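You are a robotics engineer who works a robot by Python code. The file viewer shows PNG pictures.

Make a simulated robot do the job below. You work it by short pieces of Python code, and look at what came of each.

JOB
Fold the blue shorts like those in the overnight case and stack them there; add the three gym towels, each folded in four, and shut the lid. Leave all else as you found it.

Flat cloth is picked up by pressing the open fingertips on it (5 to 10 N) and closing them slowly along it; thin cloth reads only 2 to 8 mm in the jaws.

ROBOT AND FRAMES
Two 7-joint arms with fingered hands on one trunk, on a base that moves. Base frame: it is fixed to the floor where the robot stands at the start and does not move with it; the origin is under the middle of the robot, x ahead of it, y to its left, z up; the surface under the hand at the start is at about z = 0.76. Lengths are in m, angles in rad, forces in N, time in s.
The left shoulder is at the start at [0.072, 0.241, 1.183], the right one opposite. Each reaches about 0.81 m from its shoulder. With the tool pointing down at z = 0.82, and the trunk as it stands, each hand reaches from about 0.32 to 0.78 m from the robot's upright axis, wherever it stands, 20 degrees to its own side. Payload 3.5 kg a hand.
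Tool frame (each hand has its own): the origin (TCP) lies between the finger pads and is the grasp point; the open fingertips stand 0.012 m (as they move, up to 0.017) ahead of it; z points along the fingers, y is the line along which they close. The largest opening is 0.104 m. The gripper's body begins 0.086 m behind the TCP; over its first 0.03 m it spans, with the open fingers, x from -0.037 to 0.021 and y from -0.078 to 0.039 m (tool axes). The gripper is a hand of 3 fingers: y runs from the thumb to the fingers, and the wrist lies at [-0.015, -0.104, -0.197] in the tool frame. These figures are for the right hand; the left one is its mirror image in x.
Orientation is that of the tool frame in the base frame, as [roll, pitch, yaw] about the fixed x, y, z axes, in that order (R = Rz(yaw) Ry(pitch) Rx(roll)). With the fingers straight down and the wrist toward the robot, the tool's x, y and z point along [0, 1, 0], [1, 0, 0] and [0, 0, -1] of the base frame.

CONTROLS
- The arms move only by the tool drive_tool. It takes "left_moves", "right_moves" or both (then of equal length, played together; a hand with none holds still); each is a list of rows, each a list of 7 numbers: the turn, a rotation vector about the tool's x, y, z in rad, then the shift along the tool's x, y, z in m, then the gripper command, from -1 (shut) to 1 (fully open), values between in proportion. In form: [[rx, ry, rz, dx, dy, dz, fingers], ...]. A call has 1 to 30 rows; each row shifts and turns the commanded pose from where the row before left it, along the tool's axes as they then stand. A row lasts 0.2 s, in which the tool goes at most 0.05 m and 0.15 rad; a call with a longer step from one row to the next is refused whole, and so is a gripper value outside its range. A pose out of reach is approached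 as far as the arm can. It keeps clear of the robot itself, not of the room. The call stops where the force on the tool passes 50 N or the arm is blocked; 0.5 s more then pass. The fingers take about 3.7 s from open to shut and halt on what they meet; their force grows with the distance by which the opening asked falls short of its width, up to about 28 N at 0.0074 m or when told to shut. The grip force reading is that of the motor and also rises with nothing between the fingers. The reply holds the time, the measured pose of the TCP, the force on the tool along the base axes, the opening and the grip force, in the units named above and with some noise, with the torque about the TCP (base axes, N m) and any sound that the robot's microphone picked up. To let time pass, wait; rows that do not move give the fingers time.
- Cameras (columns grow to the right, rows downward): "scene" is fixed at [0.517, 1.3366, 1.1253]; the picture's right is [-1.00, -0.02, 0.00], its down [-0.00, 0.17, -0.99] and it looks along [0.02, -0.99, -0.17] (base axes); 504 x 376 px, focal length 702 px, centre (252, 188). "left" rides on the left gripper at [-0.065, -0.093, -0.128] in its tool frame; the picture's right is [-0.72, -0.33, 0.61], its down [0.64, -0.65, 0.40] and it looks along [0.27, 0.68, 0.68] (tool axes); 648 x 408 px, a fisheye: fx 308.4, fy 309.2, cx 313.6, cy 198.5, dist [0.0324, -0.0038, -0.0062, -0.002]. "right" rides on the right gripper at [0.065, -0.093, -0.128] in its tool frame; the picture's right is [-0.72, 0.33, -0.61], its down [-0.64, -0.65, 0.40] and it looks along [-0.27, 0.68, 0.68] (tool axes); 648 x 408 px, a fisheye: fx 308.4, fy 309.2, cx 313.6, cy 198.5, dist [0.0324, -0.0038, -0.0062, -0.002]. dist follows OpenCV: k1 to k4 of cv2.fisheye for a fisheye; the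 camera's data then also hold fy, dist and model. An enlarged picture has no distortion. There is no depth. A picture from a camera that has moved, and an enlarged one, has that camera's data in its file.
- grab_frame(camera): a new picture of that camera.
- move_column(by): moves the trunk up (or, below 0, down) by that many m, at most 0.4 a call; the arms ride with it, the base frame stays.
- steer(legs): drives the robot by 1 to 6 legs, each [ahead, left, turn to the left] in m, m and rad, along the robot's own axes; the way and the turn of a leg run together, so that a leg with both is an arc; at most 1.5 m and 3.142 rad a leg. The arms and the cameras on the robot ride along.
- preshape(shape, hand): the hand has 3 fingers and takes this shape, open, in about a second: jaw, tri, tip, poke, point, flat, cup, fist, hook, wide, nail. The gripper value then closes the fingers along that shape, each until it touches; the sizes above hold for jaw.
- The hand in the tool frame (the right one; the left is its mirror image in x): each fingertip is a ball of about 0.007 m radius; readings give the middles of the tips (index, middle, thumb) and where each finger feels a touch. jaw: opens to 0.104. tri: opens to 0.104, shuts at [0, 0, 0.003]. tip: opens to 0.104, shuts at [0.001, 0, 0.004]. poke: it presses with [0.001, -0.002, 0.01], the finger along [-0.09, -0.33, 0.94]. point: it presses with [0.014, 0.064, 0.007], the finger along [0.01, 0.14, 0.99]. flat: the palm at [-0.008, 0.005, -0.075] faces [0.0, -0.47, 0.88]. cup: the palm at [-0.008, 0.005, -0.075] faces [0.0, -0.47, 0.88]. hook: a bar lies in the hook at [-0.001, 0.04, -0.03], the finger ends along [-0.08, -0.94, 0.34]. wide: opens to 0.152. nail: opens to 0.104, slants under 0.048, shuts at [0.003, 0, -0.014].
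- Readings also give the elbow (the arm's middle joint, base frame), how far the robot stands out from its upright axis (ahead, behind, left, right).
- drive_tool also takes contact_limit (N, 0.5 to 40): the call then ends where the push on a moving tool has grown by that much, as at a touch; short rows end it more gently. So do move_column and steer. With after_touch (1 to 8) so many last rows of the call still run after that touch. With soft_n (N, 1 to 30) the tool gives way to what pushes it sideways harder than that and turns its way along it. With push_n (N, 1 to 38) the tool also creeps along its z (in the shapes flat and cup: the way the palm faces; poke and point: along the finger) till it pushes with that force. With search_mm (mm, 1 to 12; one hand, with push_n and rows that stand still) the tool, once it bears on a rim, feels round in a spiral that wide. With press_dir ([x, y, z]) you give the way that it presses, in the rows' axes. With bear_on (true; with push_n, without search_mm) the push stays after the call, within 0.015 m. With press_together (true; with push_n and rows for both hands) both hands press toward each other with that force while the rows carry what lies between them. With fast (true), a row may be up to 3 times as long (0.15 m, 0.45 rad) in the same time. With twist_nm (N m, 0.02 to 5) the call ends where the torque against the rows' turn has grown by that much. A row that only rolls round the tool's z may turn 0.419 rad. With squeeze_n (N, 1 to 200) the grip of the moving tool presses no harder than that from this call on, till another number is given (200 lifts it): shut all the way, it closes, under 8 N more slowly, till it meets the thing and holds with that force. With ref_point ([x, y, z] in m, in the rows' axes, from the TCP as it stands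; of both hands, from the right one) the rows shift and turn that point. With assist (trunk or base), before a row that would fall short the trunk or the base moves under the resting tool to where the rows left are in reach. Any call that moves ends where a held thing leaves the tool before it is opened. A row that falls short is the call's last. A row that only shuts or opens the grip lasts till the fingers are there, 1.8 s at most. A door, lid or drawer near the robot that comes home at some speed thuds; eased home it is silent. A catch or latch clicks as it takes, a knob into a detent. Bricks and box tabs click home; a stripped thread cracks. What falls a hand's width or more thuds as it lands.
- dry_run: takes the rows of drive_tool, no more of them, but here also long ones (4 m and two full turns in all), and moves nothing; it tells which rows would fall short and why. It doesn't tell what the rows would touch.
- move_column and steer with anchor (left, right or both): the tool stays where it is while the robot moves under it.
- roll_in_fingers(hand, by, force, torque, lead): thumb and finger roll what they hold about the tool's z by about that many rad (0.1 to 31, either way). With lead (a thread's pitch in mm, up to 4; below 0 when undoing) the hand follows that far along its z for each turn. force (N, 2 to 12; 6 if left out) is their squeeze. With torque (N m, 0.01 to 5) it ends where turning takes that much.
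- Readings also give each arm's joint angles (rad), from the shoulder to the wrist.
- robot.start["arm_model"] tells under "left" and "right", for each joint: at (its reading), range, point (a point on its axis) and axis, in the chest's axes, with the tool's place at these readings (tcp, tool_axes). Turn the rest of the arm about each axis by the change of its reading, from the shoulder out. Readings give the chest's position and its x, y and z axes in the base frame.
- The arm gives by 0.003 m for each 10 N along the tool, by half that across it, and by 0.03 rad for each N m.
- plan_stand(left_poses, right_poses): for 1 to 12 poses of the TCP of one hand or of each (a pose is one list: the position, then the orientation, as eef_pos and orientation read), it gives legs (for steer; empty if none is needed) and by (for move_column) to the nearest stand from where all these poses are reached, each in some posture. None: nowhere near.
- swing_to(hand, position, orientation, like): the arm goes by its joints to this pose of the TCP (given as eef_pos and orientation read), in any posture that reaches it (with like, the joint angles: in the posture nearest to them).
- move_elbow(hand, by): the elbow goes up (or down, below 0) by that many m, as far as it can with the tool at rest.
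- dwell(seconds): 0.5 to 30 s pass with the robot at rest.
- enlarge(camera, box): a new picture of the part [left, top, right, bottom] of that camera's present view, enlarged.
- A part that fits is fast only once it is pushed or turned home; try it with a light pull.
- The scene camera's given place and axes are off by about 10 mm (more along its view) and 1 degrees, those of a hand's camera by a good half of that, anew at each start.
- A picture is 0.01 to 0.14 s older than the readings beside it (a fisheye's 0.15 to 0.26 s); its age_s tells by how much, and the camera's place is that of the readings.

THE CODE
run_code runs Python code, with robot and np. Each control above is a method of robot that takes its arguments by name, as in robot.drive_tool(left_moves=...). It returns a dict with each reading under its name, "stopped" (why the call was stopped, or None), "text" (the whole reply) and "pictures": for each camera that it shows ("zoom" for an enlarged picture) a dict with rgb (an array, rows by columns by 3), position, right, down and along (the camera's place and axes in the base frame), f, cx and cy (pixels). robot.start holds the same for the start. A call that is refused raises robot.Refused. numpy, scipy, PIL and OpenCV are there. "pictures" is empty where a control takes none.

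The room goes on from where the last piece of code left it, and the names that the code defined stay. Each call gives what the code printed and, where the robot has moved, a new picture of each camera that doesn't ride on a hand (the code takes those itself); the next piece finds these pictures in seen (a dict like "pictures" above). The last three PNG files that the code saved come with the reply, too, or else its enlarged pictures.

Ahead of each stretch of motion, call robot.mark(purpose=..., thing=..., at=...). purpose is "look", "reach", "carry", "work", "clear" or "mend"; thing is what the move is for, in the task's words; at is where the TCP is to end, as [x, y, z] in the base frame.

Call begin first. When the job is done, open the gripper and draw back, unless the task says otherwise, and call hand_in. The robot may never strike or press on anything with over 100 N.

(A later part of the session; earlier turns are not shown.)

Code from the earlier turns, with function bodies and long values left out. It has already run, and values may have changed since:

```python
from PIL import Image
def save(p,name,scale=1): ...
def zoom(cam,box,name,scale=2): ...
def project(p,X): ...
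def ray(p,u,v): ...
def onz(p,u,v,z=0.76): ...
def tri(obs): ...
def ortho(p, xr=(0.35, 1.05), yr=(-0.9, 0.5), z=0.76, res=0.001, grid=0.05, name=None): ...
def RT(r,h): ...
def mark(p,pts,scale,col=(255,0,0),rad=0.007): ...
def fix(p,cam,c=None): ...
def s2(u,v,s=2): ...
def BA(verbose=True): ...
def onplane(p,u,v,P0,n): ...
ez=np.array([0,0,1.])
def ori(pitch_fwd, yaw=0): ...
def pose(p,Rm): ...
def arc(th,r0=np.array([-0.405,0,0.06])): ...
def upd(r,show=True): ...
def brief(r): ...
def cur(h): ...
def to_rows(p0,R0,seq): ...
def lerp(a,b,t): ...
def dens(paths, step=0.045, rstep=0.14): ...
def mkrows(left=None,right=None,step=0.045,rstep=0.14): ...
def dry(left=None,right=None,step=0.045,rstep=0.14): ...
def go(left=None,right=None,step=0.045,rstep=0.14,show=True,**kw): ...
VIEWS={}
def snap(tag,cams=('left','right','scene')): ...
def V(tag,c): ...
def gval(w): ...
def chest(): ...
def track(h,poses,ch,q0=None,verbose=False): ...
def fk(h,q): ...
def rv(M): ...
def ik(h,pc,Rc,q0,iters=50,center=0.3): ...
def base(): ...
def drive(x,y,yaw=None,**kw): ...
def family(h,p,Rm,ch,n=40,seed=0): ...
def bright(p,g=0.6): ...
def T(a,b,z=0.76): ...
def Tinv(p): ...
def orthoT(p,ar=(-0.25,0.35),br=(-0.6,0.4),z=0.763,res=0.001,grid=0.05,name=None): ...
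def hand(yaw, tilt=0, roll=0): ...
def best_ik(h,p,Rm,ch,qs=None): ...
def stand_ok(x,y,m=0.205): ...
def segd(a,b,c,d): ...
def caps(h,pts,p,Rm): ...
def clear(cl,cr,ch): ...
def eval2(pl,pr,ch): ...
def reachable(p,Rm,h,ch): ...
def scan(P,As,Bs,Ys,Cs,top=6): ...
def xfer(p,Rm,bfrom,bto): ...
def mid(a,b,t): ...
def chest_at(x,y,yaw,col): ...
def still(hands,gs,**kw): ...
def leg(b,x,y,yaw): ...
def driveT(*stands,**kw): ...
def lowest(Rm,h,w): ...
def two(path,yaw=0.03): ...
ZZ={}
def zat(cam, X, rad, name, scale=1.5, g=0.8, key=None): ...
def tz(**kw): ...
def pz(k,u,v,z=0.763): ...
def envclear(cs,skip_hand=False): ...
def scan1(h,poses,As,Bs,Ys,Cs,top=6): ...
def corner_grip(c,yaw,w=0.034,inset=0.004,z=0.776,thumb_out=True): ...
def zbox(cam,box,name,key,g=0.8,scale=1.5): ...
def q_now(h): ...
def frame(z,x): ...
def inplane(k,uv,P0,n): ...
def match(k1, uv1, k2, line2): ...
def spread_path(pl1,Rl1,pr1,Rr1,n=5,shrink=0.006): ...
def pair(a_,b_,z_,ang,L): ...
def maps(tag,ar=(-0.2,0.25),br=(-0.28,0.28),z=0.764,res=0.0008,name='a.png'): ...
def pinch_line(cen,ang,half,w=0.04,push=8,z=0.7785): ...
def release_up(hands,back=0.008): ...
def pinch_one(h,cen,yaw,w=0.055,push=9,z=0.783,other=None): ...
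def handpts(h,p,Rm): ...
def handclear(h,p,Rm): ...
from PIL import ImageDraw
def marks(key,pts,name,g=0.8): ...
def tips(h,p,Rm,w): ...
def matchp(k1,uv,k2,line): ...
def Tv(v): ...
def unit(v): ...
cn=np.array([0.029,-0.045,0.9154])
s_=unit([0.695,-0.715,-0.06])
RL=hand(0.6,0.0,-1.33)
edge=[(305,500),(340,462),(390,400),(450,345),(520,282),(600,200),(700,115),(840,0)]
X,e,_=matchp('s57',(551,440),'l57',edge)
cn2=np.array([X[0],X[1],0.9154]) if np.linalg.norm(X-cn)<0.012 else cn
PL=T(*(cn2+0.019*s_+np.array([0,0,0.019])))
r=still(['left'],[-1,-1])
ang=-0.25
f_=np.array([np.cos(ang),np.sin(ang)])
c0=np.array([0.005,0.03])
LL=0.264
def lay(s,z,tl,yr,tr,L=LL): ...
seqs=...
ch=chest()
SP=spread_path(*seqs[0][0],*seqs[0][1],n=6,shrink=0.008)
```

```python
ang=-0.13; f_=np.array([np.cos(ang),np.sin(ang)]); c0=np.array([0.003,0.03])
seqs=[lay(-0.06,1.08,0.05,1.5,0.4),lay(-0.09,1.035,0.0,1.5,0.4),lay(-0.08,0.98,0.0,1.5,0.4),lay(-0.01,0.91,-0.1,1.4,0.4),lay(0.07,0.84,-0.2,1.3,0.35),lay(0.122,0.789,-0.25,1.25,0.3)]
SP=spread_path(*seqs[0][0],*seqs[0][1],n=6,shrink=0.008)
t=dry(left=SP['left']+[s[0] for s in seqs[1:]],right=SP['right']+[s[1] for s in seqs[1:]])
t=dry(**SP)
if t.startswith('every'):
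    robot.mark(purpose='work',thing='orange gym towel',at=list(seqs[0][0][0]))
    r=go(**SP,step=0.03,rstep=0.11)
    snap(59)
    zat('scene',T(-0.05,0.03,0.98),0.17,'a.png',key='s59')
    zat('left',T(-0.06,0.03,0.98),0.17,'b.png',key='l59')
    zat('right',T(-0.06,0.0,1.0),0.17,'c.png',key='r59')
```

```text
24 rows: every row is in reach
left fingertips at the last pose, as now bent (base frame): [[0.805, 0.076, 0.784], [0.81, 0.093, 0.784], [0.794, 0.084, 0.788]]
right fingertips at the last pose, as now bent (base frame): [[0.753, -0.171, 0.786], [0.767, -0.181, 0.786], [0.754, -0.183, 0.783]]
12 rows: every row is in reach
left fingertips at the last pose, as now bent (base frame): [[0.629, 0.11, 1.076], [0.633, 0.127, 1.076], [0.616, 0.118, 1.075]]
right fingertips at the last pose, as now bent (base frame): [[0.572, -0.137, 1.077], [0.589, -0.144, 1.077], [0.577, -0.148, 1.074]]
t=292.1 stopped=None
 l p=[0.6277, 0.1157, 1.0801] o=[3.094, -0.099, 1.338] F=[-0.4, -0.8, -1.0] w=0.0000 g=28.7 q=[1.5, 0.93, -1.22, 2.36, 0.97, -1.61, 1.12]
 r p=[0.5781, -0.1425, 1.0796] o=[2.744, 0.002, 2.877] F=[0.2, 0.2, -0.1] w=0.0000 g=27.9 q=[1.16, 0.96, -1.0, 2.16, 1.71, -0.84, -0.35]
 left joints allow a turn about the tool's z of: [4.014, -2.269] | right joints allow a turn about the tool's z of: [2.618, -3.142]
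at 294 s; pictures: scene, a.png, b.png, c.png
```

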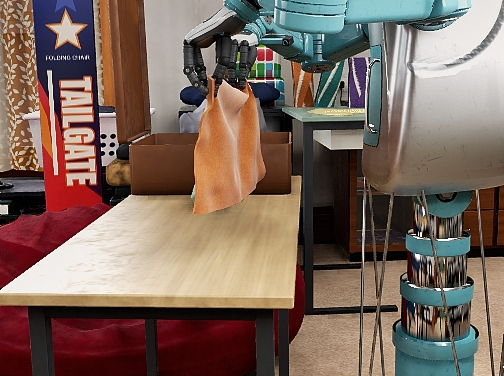

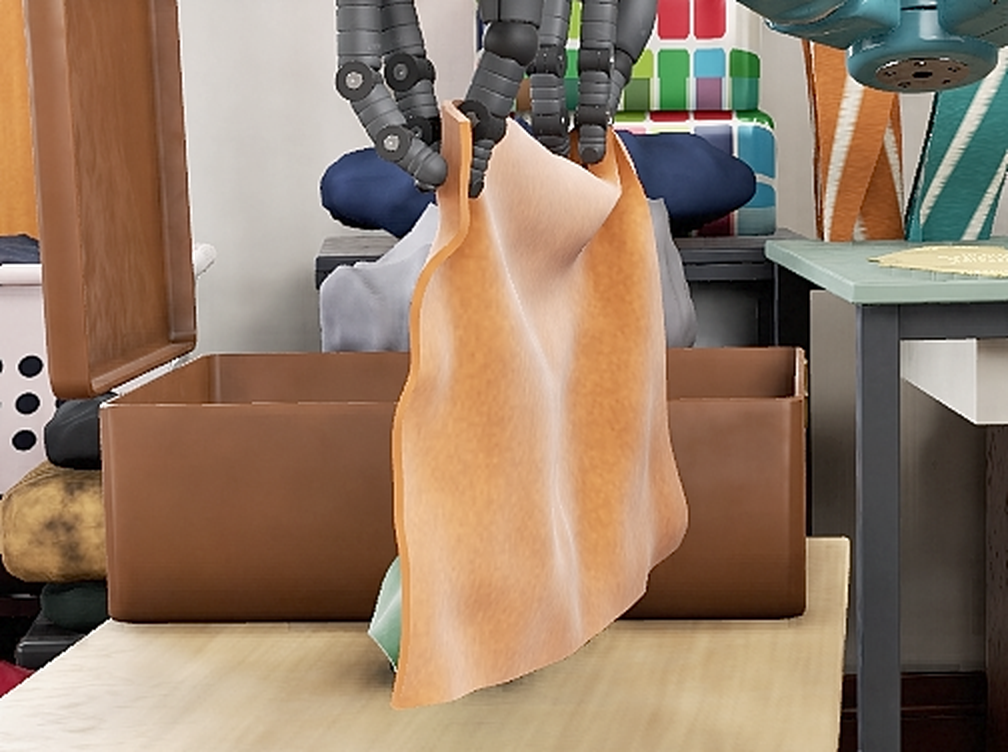

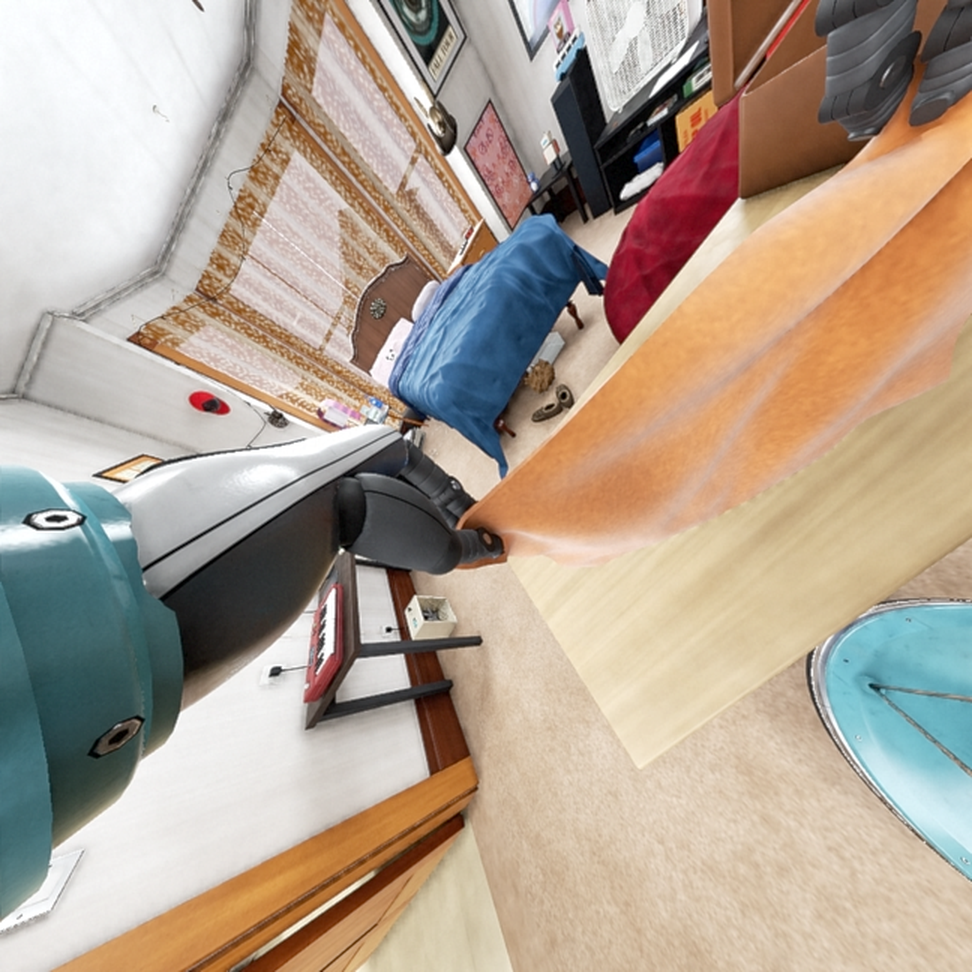

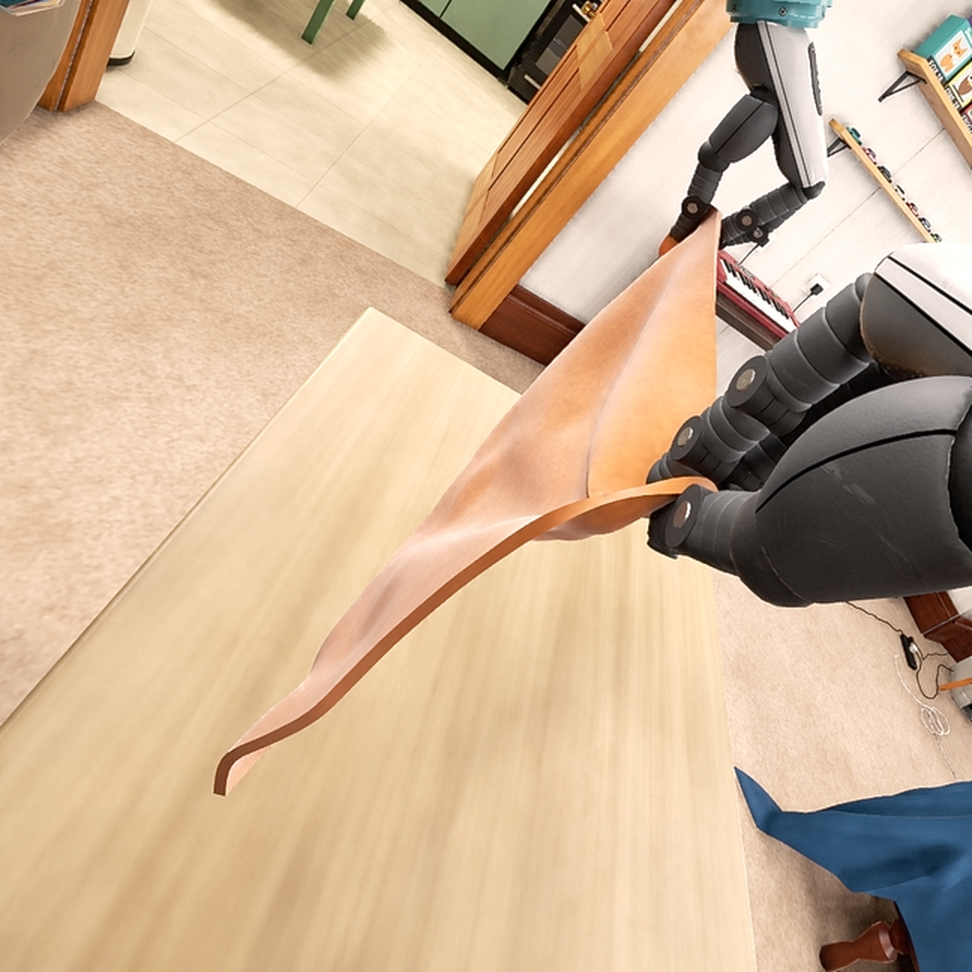

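```python
L2=0.271
seqs=[lay(-0.095,1.03,-0.1,1.55,0.4,L2),lay(-0.095,0.99,-0.1,1.55,0.4,L2),lay(-0.03,0.975,-0.15,1.5,0.4,L2),lay(0.04,0.95,-0.2,1.45,0.4,L2),lay(0.10,0.895,-0.2,1.35,0.35,L2),lay(0.14,0.83,-0.22,1.3,0.3,L2),lay(0.152,0.789,-0.25,1.25,0.3,L2)]
WL=[s[0] for s in seqs]; WR=[s[1] for s in seqs]
t=dry(left=WL,right=WR,step=0.03)
t=dry(left=WL[:5],right=WR[:5],step=0.03)
if t.startswith('every'):
    robot.mark(purpose='work',thing='orange gym towel',at=list(WL[-1][0]))
    r=go(left=WL,right=WR,step=[0.03,0.02,0.025,0.025,0.025,0.022,0.015],assist='trunk')
    print([x for x in r['text'].split('\n') if 'trunk' in x or 'short' in x or 'chest' in x])
    snap(60); maps(60,name='b.png')
    zat('scene',T(0.05,0.03,0.78),0.15,'a.png',key='s60')
```

```text
19 rows: left hand would fall short: row 19 (row 19: the arm is stretched; short by 0.008 m and 0.0 rad; the last pose is in reach with the trunk moved by -0.1 m; with assist the robot looks for a place from which the rows are in reach)
left fingertips at the last pose, as now bent (base frame): [[0.836, 0.075, 0.784], [0.836, 0.092, 0.788], [0.823, 0.081, 0.788]]
right fingertips at the last pose, as now bent (base frame): [[0.782, -0.178, 0.786], [0.797, -0.188, 0.785], [0.784, -0.19, 0.783]]
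14 rows: every row is in reach
left fingertips at the last pose, as now bent (base frame): [[0.785, 0.084, 0.891], [0.785, 0.102, 0.894], [0.772, 0.091, 0.894]]
right fingertips at the last pose, as now bent (base frame): [[0.73, -0.169, 0.892], [0.746, -0.178, 0.892], [0.734, -0.181, 0.889]]
t=301.1 stopped=None
 l p=[0.8361, 0.0803, 0.7901] o=[-2.893, -0.097, 1.307] F=[0.0, -1.5, 0.3] w=0.0000 g=28.1 q=[1.42, 0.36, -1.37, 1.06, 0.98, -1.18, 0.52]
 r p=[0.7855, -0.1853, 0.7892] o=[2.84, -0.003, 2.638] F=[0.6, 1.0, 0.7] w=0.0000 g=28.1 q=[1.12, 0.56, -1.09, 1.23, 1.74, -0.75, -0.9]
 left joints allow a turn about the tool's z of: [0.698, -1.047] | right joints allow a turn about the tool's z of: [0.175, -0.873] | moved under the tool (ahead, left, up): [0.0, 0.0, -0.1]
['trunk travel left (down, up): [-0.23, 0.524]', 'chest position: [0.2468, -0.0494, 1.1379]', 'chest axes: [[0.9805, -0.0556, -0.1883], [0.0566, 0.9984, 0.0], [0.188, -0.0107, 0.9821]]']
at 301 s; pictures: scene, b.png, a.png
```

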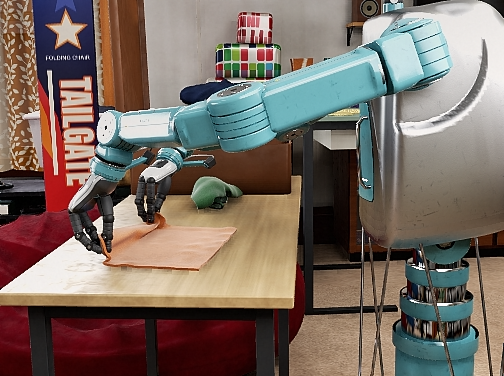

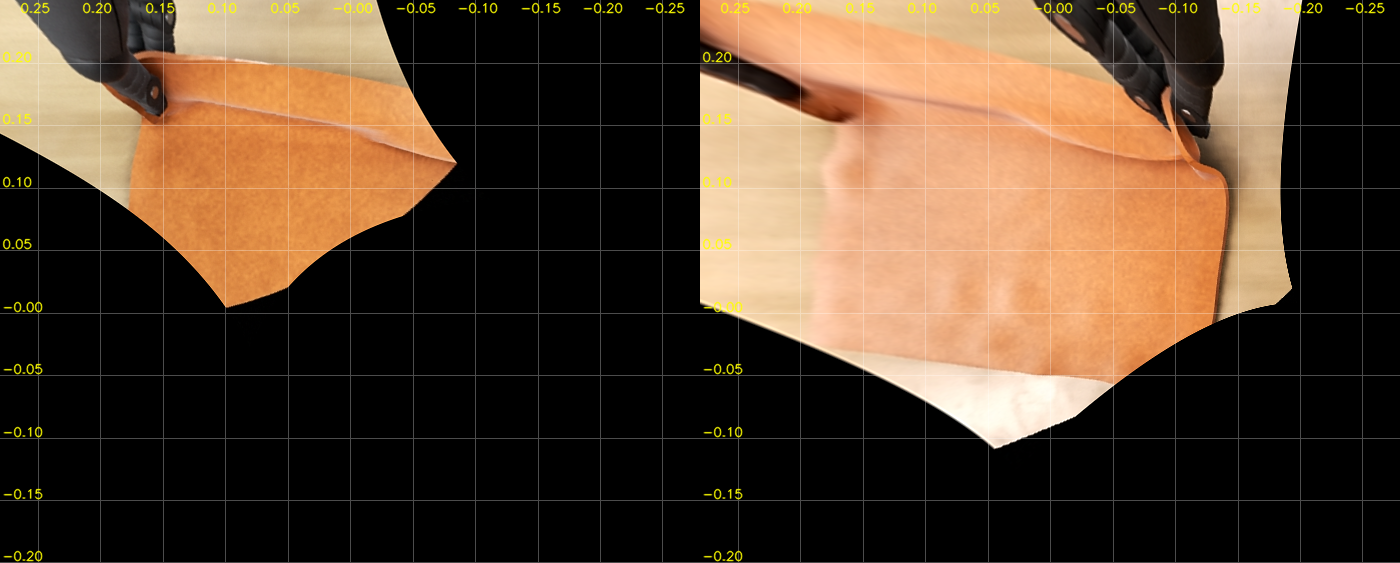

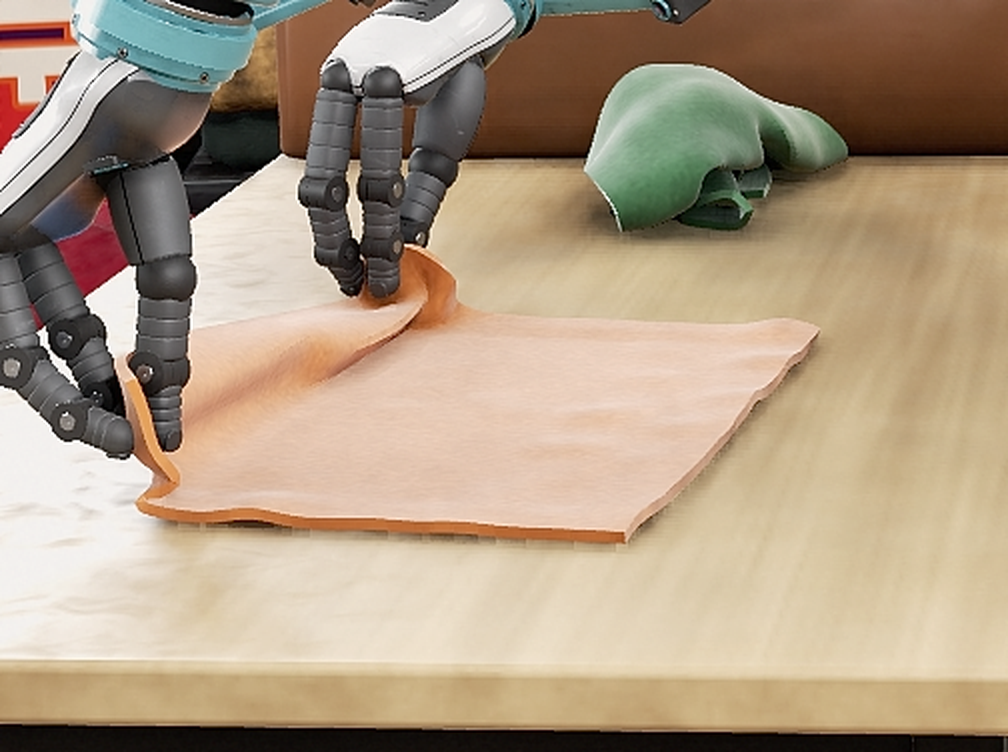

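```python
F=Tv([f_[0],f_[1],0]); S=Tv([-f_[1],f_[0],0])
(pl,Rl),(pr,Rr)=cur('left'),cur('right')
pl1=pl+0.032*F+0.002*S-0.003*ez; pr1=pr+0.032*F-0.003*S-0.003*ez
WL=[(pl1,hand(ang-0.05,-0.2,0.1)),(pl1+0.006*F,None,gval(0.014)),(pl1+0.022*F+0.006*S-0.003*ez,hand(ang-0.05,-0.1,0.1),gval(0.026)),(pl1+0.038*F+0.012*S+0.002*ez,hand(ang-0.05,0.0,0.05),gval(0.03)),(pl1+0.035*F+0.014*S+0.05*ez,hand(ang-0.05,0.1),gval(0.036))]
WR=[(pr1,),(pr1+0.003*F-0.005*S,None,gval(0.014)),(pr1+0.012*F-0.02*S-0.003*ez,None,gval(0.026)),(pr1+0.022*F-0.036*S+0.002*ez,None,gval(0.03)),(pr1+0.018*F-0.04*S+0.05*ez,None,gval(0.036))]
t=dry(left=WL,right=WR,step=0.012)
if t.startswith('every'):
    robot.mark(purpose='work',thing='orange gym towel',at=list(pl1))
    go(left=WL[:1],right=WR[:1],step=0.012,show=False)
    zat('scene',T(0.08,0.03,0.78),0.15,'a.png',key='s61')
    zat('right',cur('right')[0],0.07,'b.png',key='r61')
    zat('left',cur('left')[0],0.07,'c.png',key='l61')
```

```text
13 rows: every row is in reach
left fingertips at the last pose, as now bent (base frame): [[0.906, 0.076, 0.832], [0.905, 0.095, 0.833], [0.893, 0.083, 0.831]]
right fingertips at the last pose, as now bent (base frame): [[0.823, -0.23, 0.833], [0.838, -0.24, 0.833], [0.824, -0.241, 0.83]]
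at 302 s; pictures: scene, a.png, b.png, c.png
```

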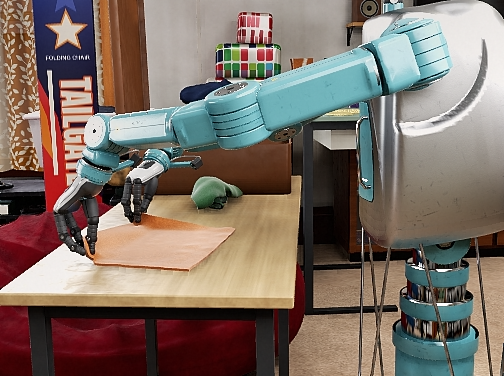

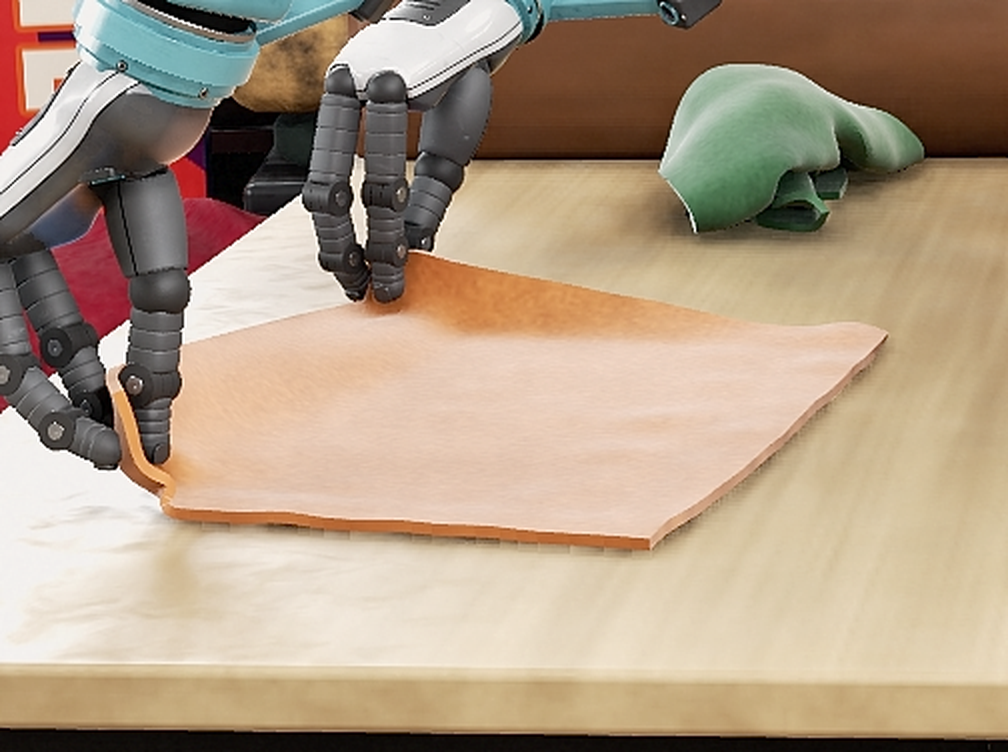

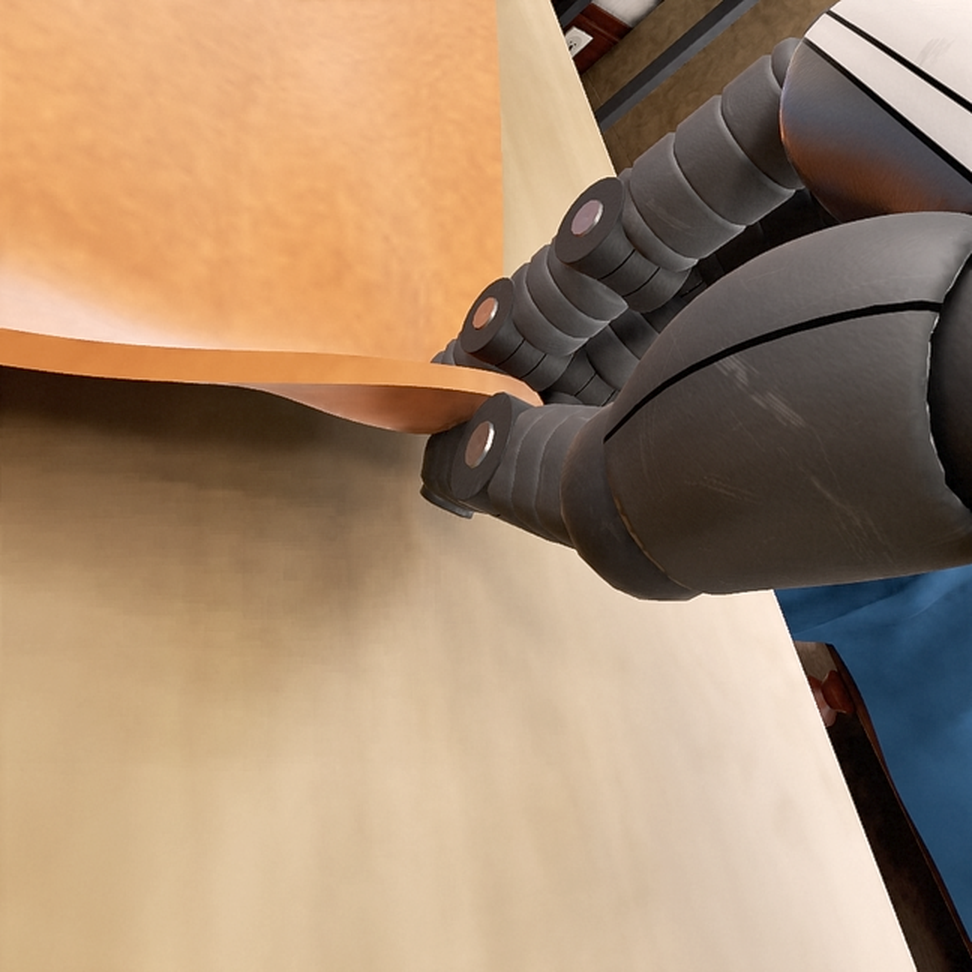

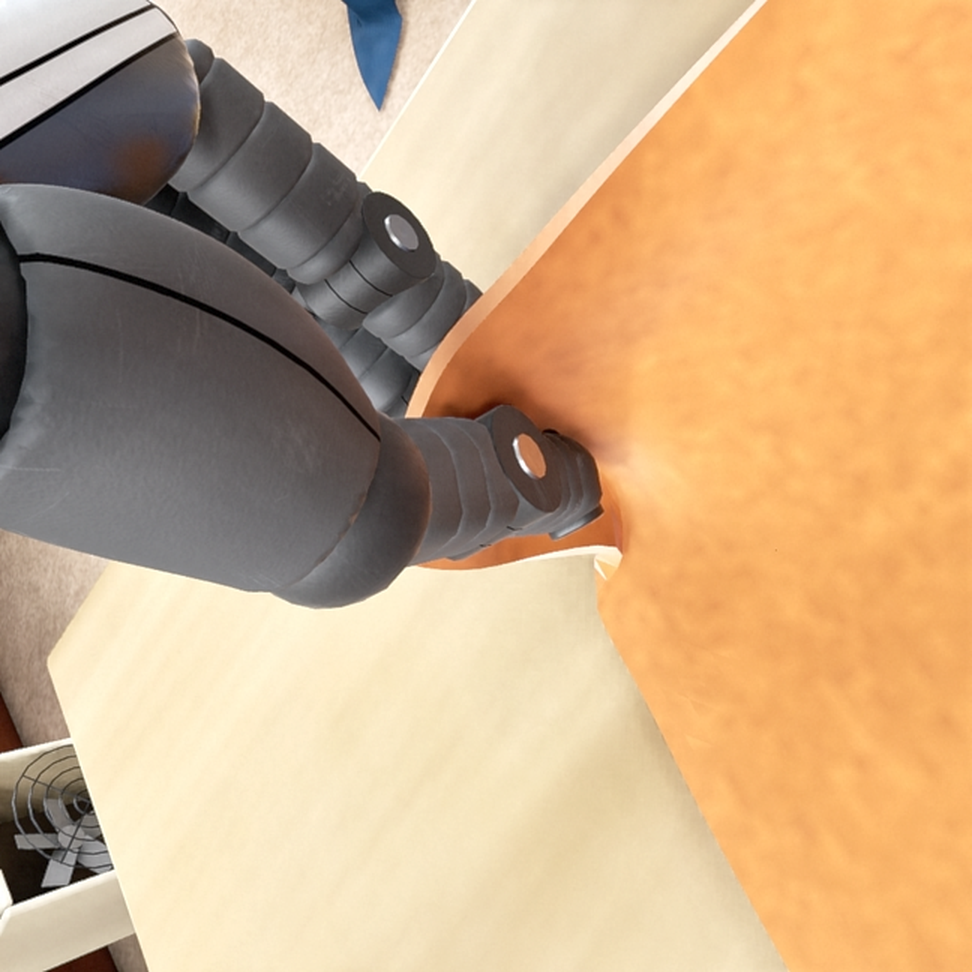

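```python
hl,hr=pair(0.05,0.02,0.91,ang,0.27)
WL2=WL[1:]+[(hl,hand(ang,0.0),gval(0.046))]; WR2=WR[1:]+[(hr,hand(ang+0.15,0.0),gval(0.046))]
t=dry(left=WL2,right=WR2,step=0.04)
if t.startswith('every'):
    robot.mark(purpose='clear',thing='orange gym towel',at=list(hl))
    go(left=WL2,right=WR2,step=[0.004,0.009,0.01,0.025,0.04])
    snap(62); maps(62,ar=(-0.15,0.28),name='b.png')
    zat('scene',T(0.08,0.03,0.78),0.15,'a.png',key='s62')
```

```text
14 rows: every row is in reach
left fingertips at the last pose, as now bent (base frame): [[0.734, 0.089, 0.905], [0.733, 0.107, 0.906], [0.721, 0.095, 0.905]]
right fingertips at the last pose, as now bent (base frame): [[0.686, -0.163, 0.905], [0.683, -0.181, 0.905], [0.676, -0.17, 0.905]]
t=306.0 stopped=None
 l p=[0.7335, 0.0959, 0.9082] o=[3.135, -0.002, 1.381] F=[0.0, -0.4, -0.3] w=0.0455 g=0.1 q=[1.43, 0.82, -1.26, 2.02, 0.84, -1.38, 1.03]
 r p=[0.6832, -0.1699, 0.909] o=[3.135, 0.002, 1.524] F=[0.0, -0.9, 0.5] w=0.0451 g=0.1 q=[1.38, 0.56, -1.24, 2.08, 0.69, -1.7, 1.31]
 left joints allow a turn about the tool's z of: [3.491, -2.269] | right joints allow a turn about the tool's z of: [2.269, -3.84]
at 306 s; pictures: scene, b.png, a.png
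```

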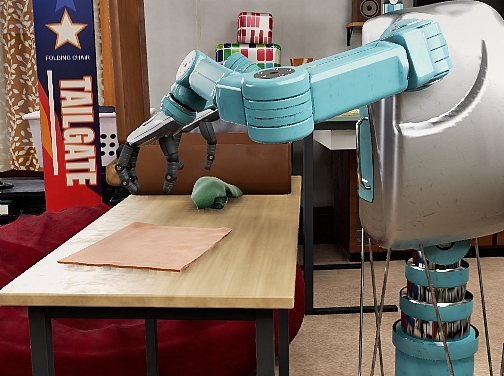

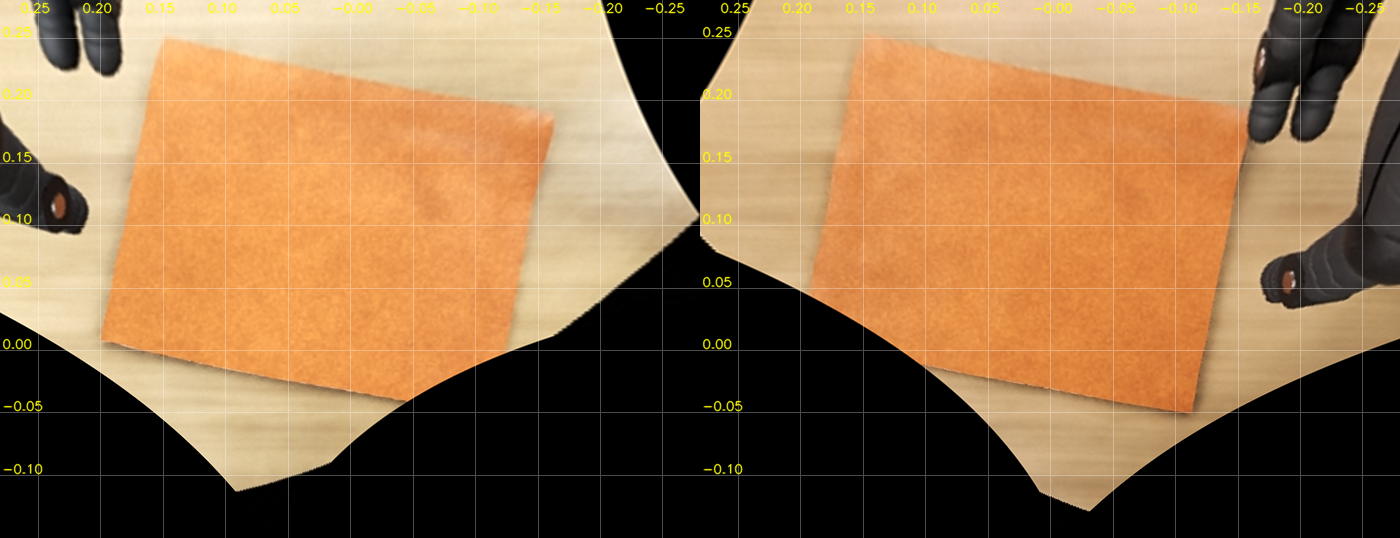

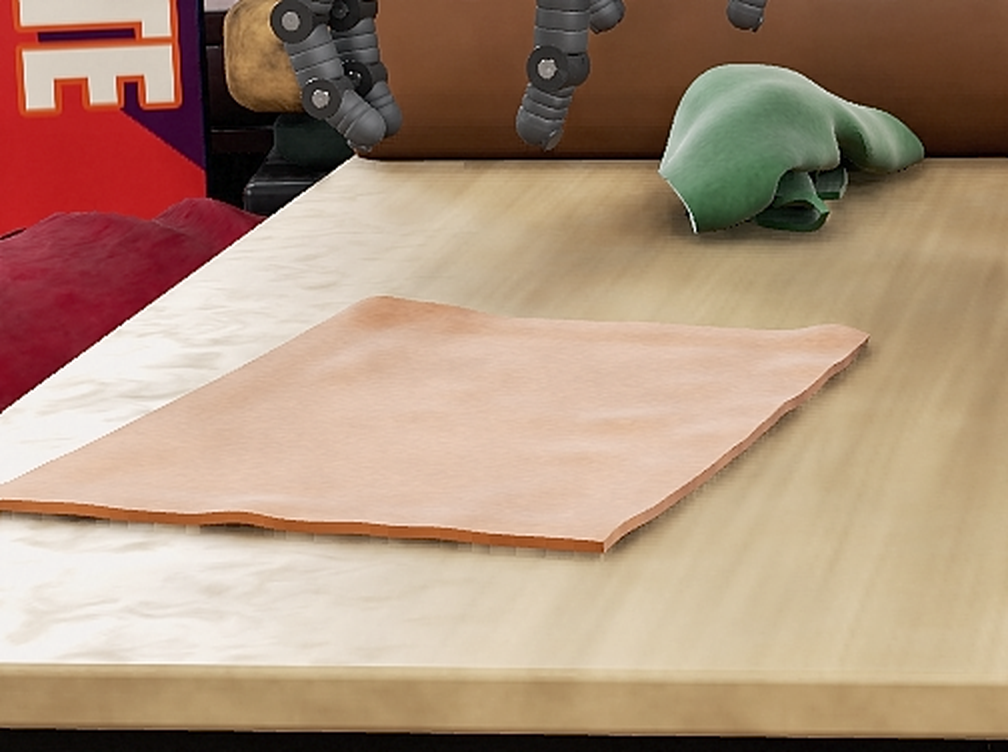

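```python
ang=-0.19; f_=np.array([np.cos(ang),np.sin(ang)]); cen=np.array([0.099,0.018])
robot.mark(purpose='reach',thing='orange gym towel',at=list(pair(cen[0],cen[1],0.7785,ang,0.25)[0]))
r=pinch_line(cen,ang,0.125,w=0.048)
print([x for x in r['text'].split('\n') if 'fingertips' in x])
zat('left',cur('left')[0],0.06,'a.png',key='l63'); zat('right',cur('right')[0],0.06,'b.png',key='r63')
zat('scene',T(0.08,0.03,0.78),0.15,'c.png',key='s63')
```

```text
t=308.9 stopped=None
 l p=[0.788, 0.0782, 0.7742] o=[3.135, -0.002, 1.323] F=[0.0, 1.4, 7.9] w=0.0477 g=0.1 q=[1.25, 0.64, -1.36, 1.6, 0.66, -1.02, 0.91]
 r p=[0.7249, -0.1635, 0.774] o=[-3.142, 0.003, 1.326] F=[0.4, -1.7, 8.2] w=0.0482 g=0.0 q=[1.2, 0.42, -1.38, 1.71, 0.42, -1.5, 1.45]
 left joints allow a turn about the tool's z of: [1.571, -1.92] | right joints allow a turn about the tool's z of: [1.745, -2.443]
t=313.6 stopped=None
 l p=[0.7878, 0.0766, 0.7724] o=[3.133, 0.002, 1.319] F=[-1.6, -1.4, 9.4] w=0.0103 g=28.2 q=[1.24, 0.64, -1.36, 1.6, 0.65, -1.01, 0.91]
 r p=[0.7251, -0.1619, 0.773] o=[-3.142, 0.0, 1.33] F=[0.5, -0.3, 10.9] w=0.0079 g=27.9 q=[1.19, 0.42, -1.38, 1.71, 0.41, -1.49, 1.45]
 left joints allow a turn about the tool's z of: [1.571, -1.92] | right joints allow a turn about the tool's z of: [1.745, -2.443]
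['left_fingertips: [[-0.0005, 0.0102, 0.0021], [0.0116, 0.0124, 0.0026], [0.0017, -0.005, 0.0013]]', 'right_fingertips: [[0.0025, 0.0113, 0.0025], [-0.0109, 0.0094, 0.0024], [-0.001, -0.0056, 0.0013]]']
at 314 s; pictures: scene, a.png, b.png, c.png
```

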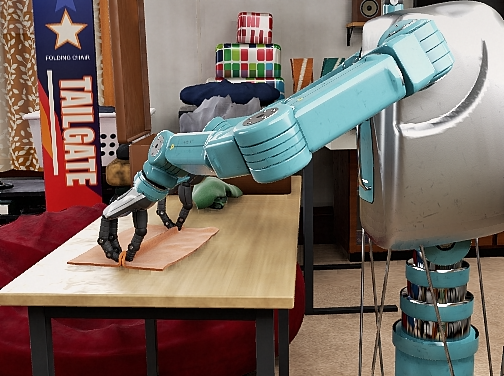

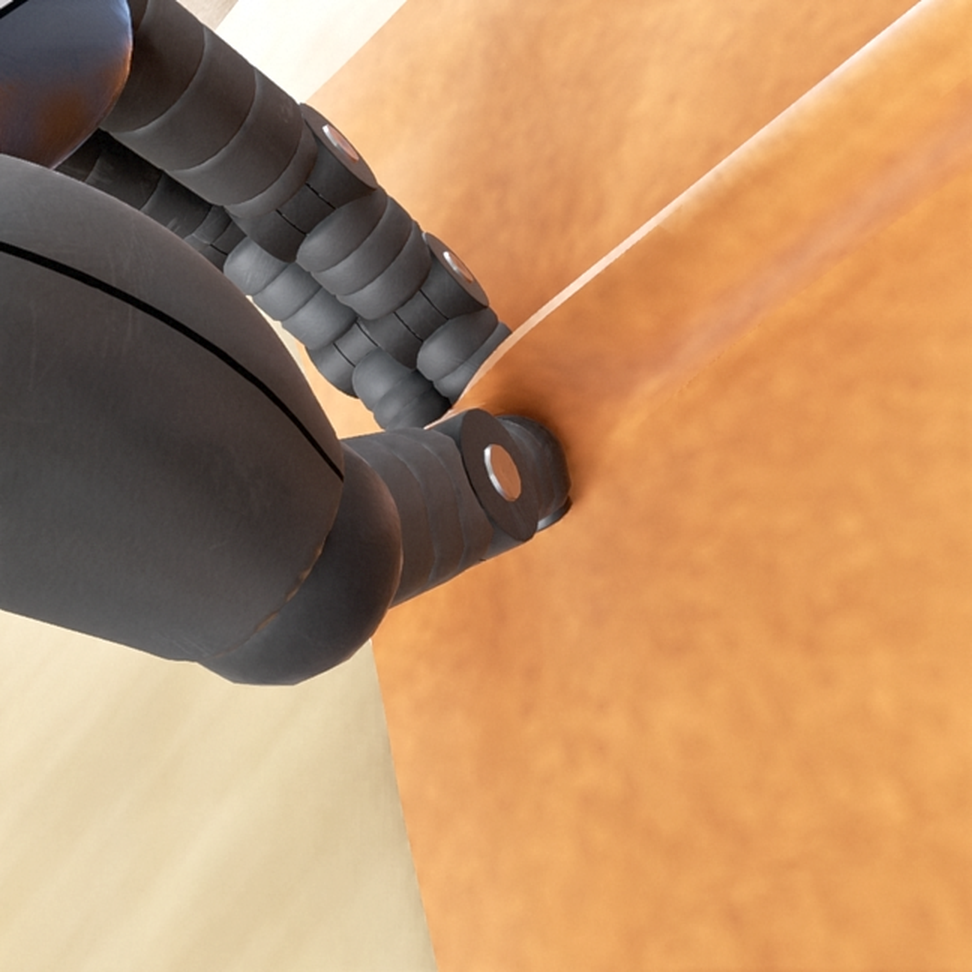

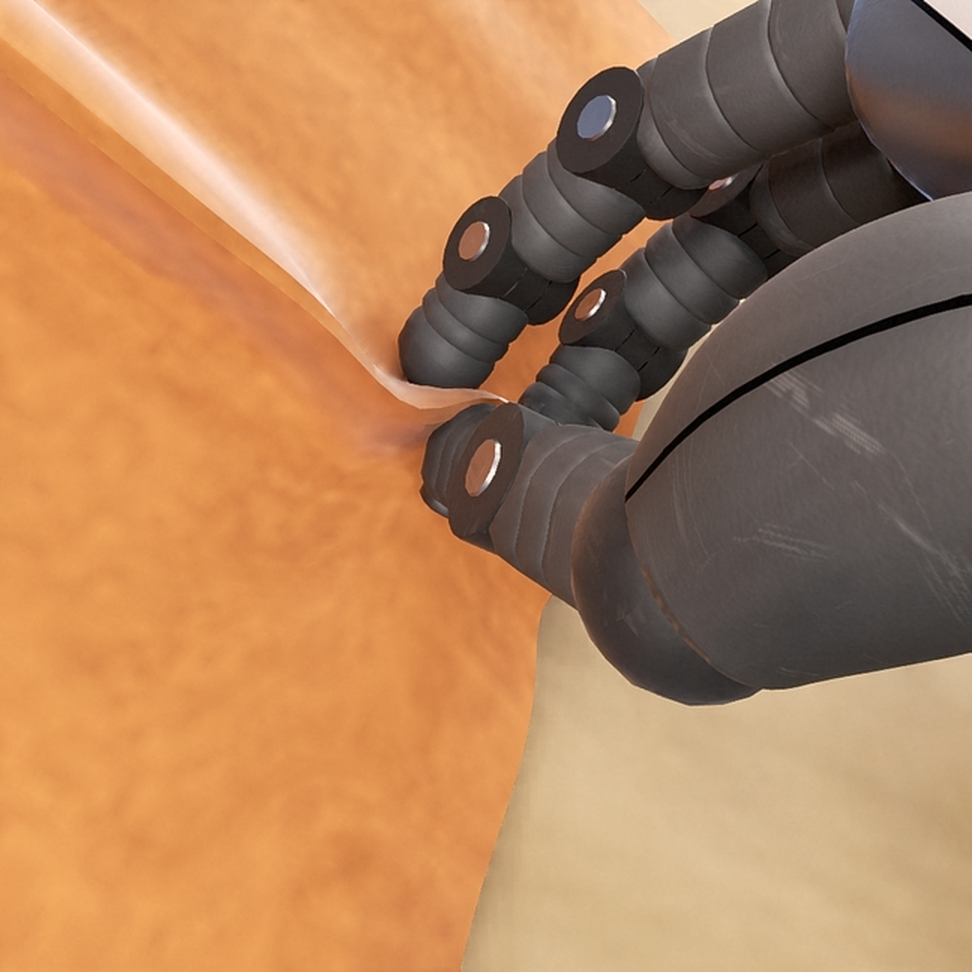

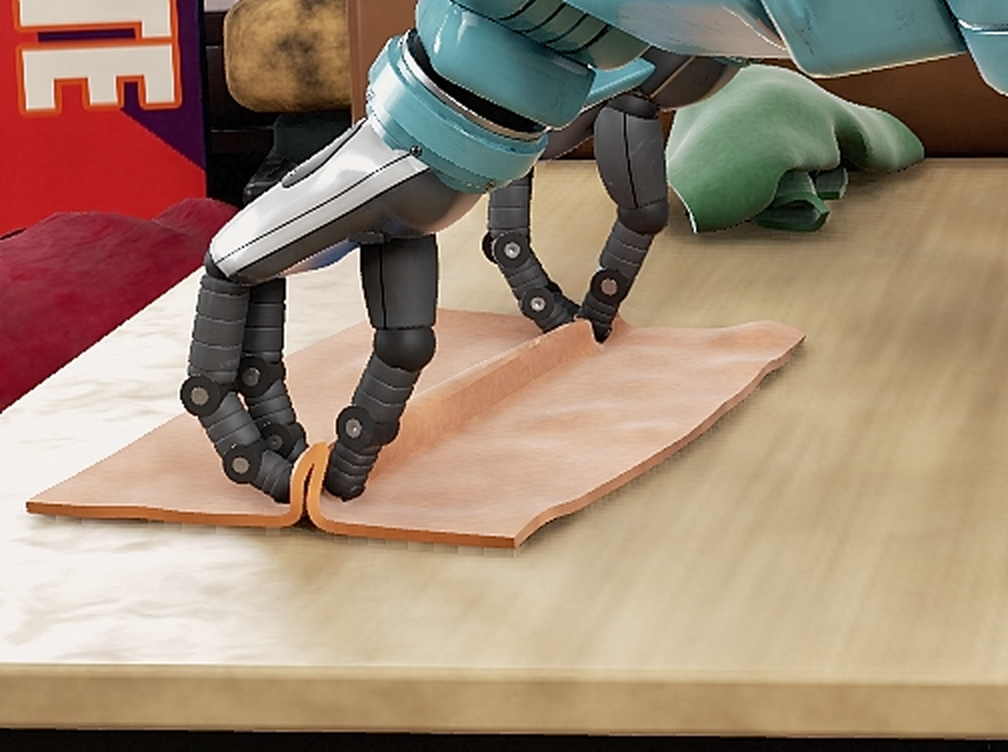

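```python
(pl,Rl),(pr,Rr)=cur('left'),cur('right'); Lh=np.linalg.norm(pl-pr); print(Lh)
def both(a_,b_,z_,an,tl,L=None):
    l_,r_=pair(a_,b_,z_,an,L or Lh); return (l_,hand(an,tl)),(r_,hand(an,tl))
sq=[both(0.099,0.018,0.79,ang,0),both(0.105,0.015,0.85,ang*0.7,0.1),both(0.12,0.01,0.92,0,0.4)]
WL=[s[0] for s in sq]; WR=[s[1] for s in sq]
sq2=[both(0.12,0.01,0.888,0,0.5),both(0.075,0.01,0.862,0,0.55),both(0.02,0.01,0.82,0,0.6),both(-0.025,0.01,0.783,0,0.6)]
t=dry(left=WL+[s[0] for s in sq2],right=WR+[s[1] for s in sq2])
if t.startswith('every'):
    robot.mark(purpose='work',thing='orange gym towel',at=list(WL[-1][0]))
    r=go(left=WL,right=WR,step=[0.009,0.02,0.025])
    zat('scene',T(0.11,0.02,0.85),0.13,'a.png',key='s64')
    zat('left',T(0.12,0.05,0.87),0.13,'b.png',key='l64')
```

```text
0.24660474447990652
13 rows: every row is in reach
left fingertips at the last pose, as now bent (base frame): [[0.649, 0.081, 0.783], [0.651, 0.093, 0.784], [0.636, 0.084, 0.775]]
right fingertips at the last pose, as now bent (base frame): [[0.63, -0.154, 0.781], [0.633, -0.179, 0.781], [0.622, -0.167, 0.776]]
t=316.4 stopped=None
 l p=[0.7852, 0.0728, 0.9151] o=[2.754, -0.003, 1.511] F=[-1.2, -2.3, -1.1] w=0.0051 g=28.0 q=[1.3, 0.73, -1.27, 2.04, 0.28, -1.36, 1.28]
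 r p=[0.7708, -0.176, 0.9152] o=[2.747, 0.0, 1.508] F=[1.0, 1.7, 0.3] w=0.0020 g=28.3 q=[1.36, 0.56, -1.35, 1.97, 0.24, -1.46, 1.35]
 left joints allow a turn about the tool's z of: [4.014, -0.873] | right joints allow a turn about the tool's z of: [1.745, -4.014]
at 317 s; pictures: scene, a.png, b.png
```

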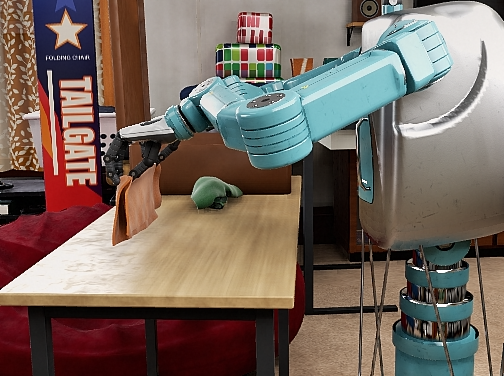

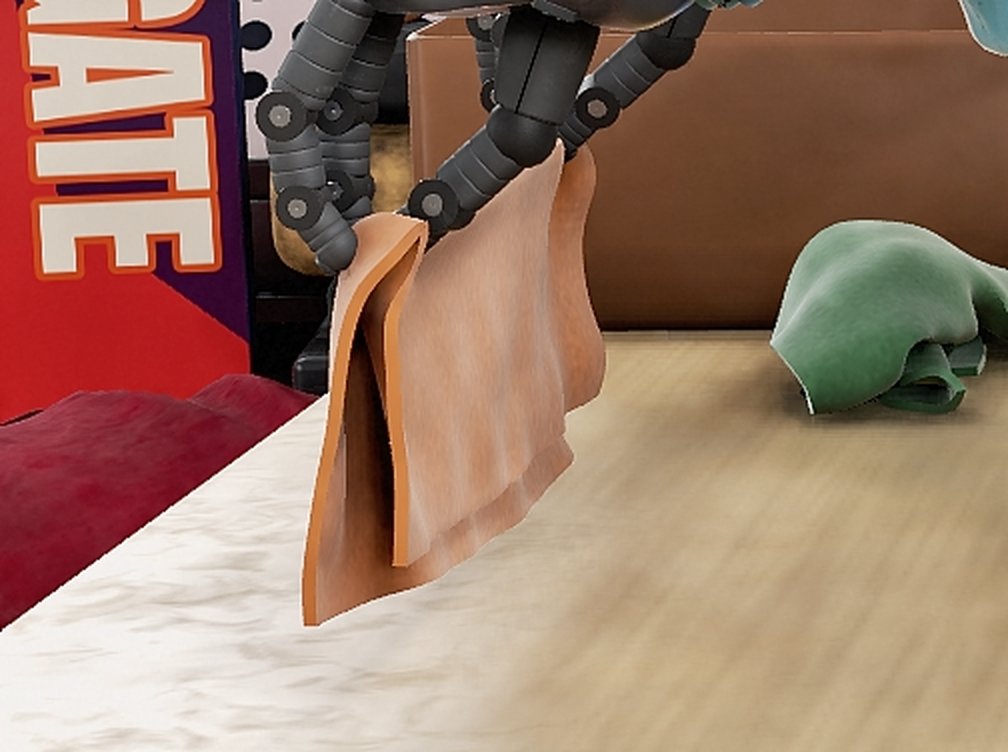

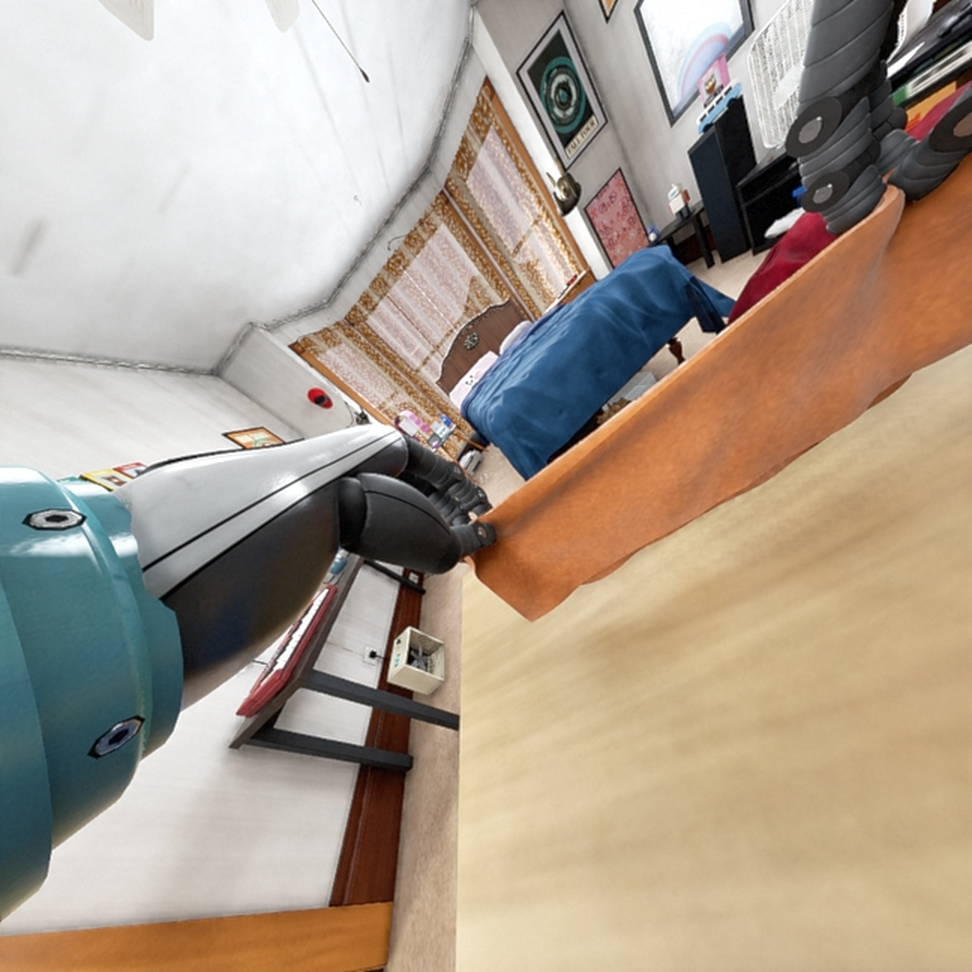

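```python
print([k for k in VIEWS if k[1]=='state' and isinstance(k[0],int) and k[0]>=36], [k for k in ZZ][-45:])
ims=[]
for tg in [k[0] for k in VIEWS if k[1]=='state' and isinstance(k[0],int) and 39<=k[0]<=45]:
    im=Image.fromarray(VIEWS[tg,'scene']['rgb']).crop((40,130,300,290)).resize((520,320),Image.LANCZOS); ImageDraw.Draw(im).text((5,5),str(tg),fill=(255,255,0)); ims.append(np.array(im))
while len(ims)%2: ims.append(np.zeros_like(ims[0]))
Image.fromarray(np.vstack([np.hstack(ims[i:i+2]) for i in range(0,len(ims),2)])).save('a.png')
zat('scene',T(0.12,0.10,0.85),0.085,'b.png',key='s64')
zat('right',T(0.12,-0.12,0.85),0.09,'c.png',key='r64')
```

```text
[(36, 'state'), (37, 'state'), (38, 'state'), (39, 'state'), (40, 'state'), (41, 'state'), (42, 'state'), (43, 'state'), (44, 'state'), (45, 'state'), (46, 'state'), (47, 'state'), (48, 'state'), (50, 'state'), (51, 'state'), (52, 'state'), (54, 'state'), (55, 'state'), (56, 'state'), (59, 'state'), (60, 'state'), (62, 'state')] ['l47o', 'l48o', 'l48g', 'l49', 's50', 'r50', 'l50', 'l50b', 'r50b', 's50b', 'r51', 'r52', 'l52', 'r53', 'r53b', 'l53', 's54', 'l54', 'r54', 's55', 'l55', 'r55', 's56', 'l56', 'r56', 'l56b', 's56b', 'l57', 's57', 'l58', 'l58b', 's58', 's59', 'l59', 'r59', 's60', 's61', 'r61', 'l61', 's62', 'l63', 'r63', 's63', 's64', 'l64']
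at 319 s; pictures: a.png, b.png, c.png
```

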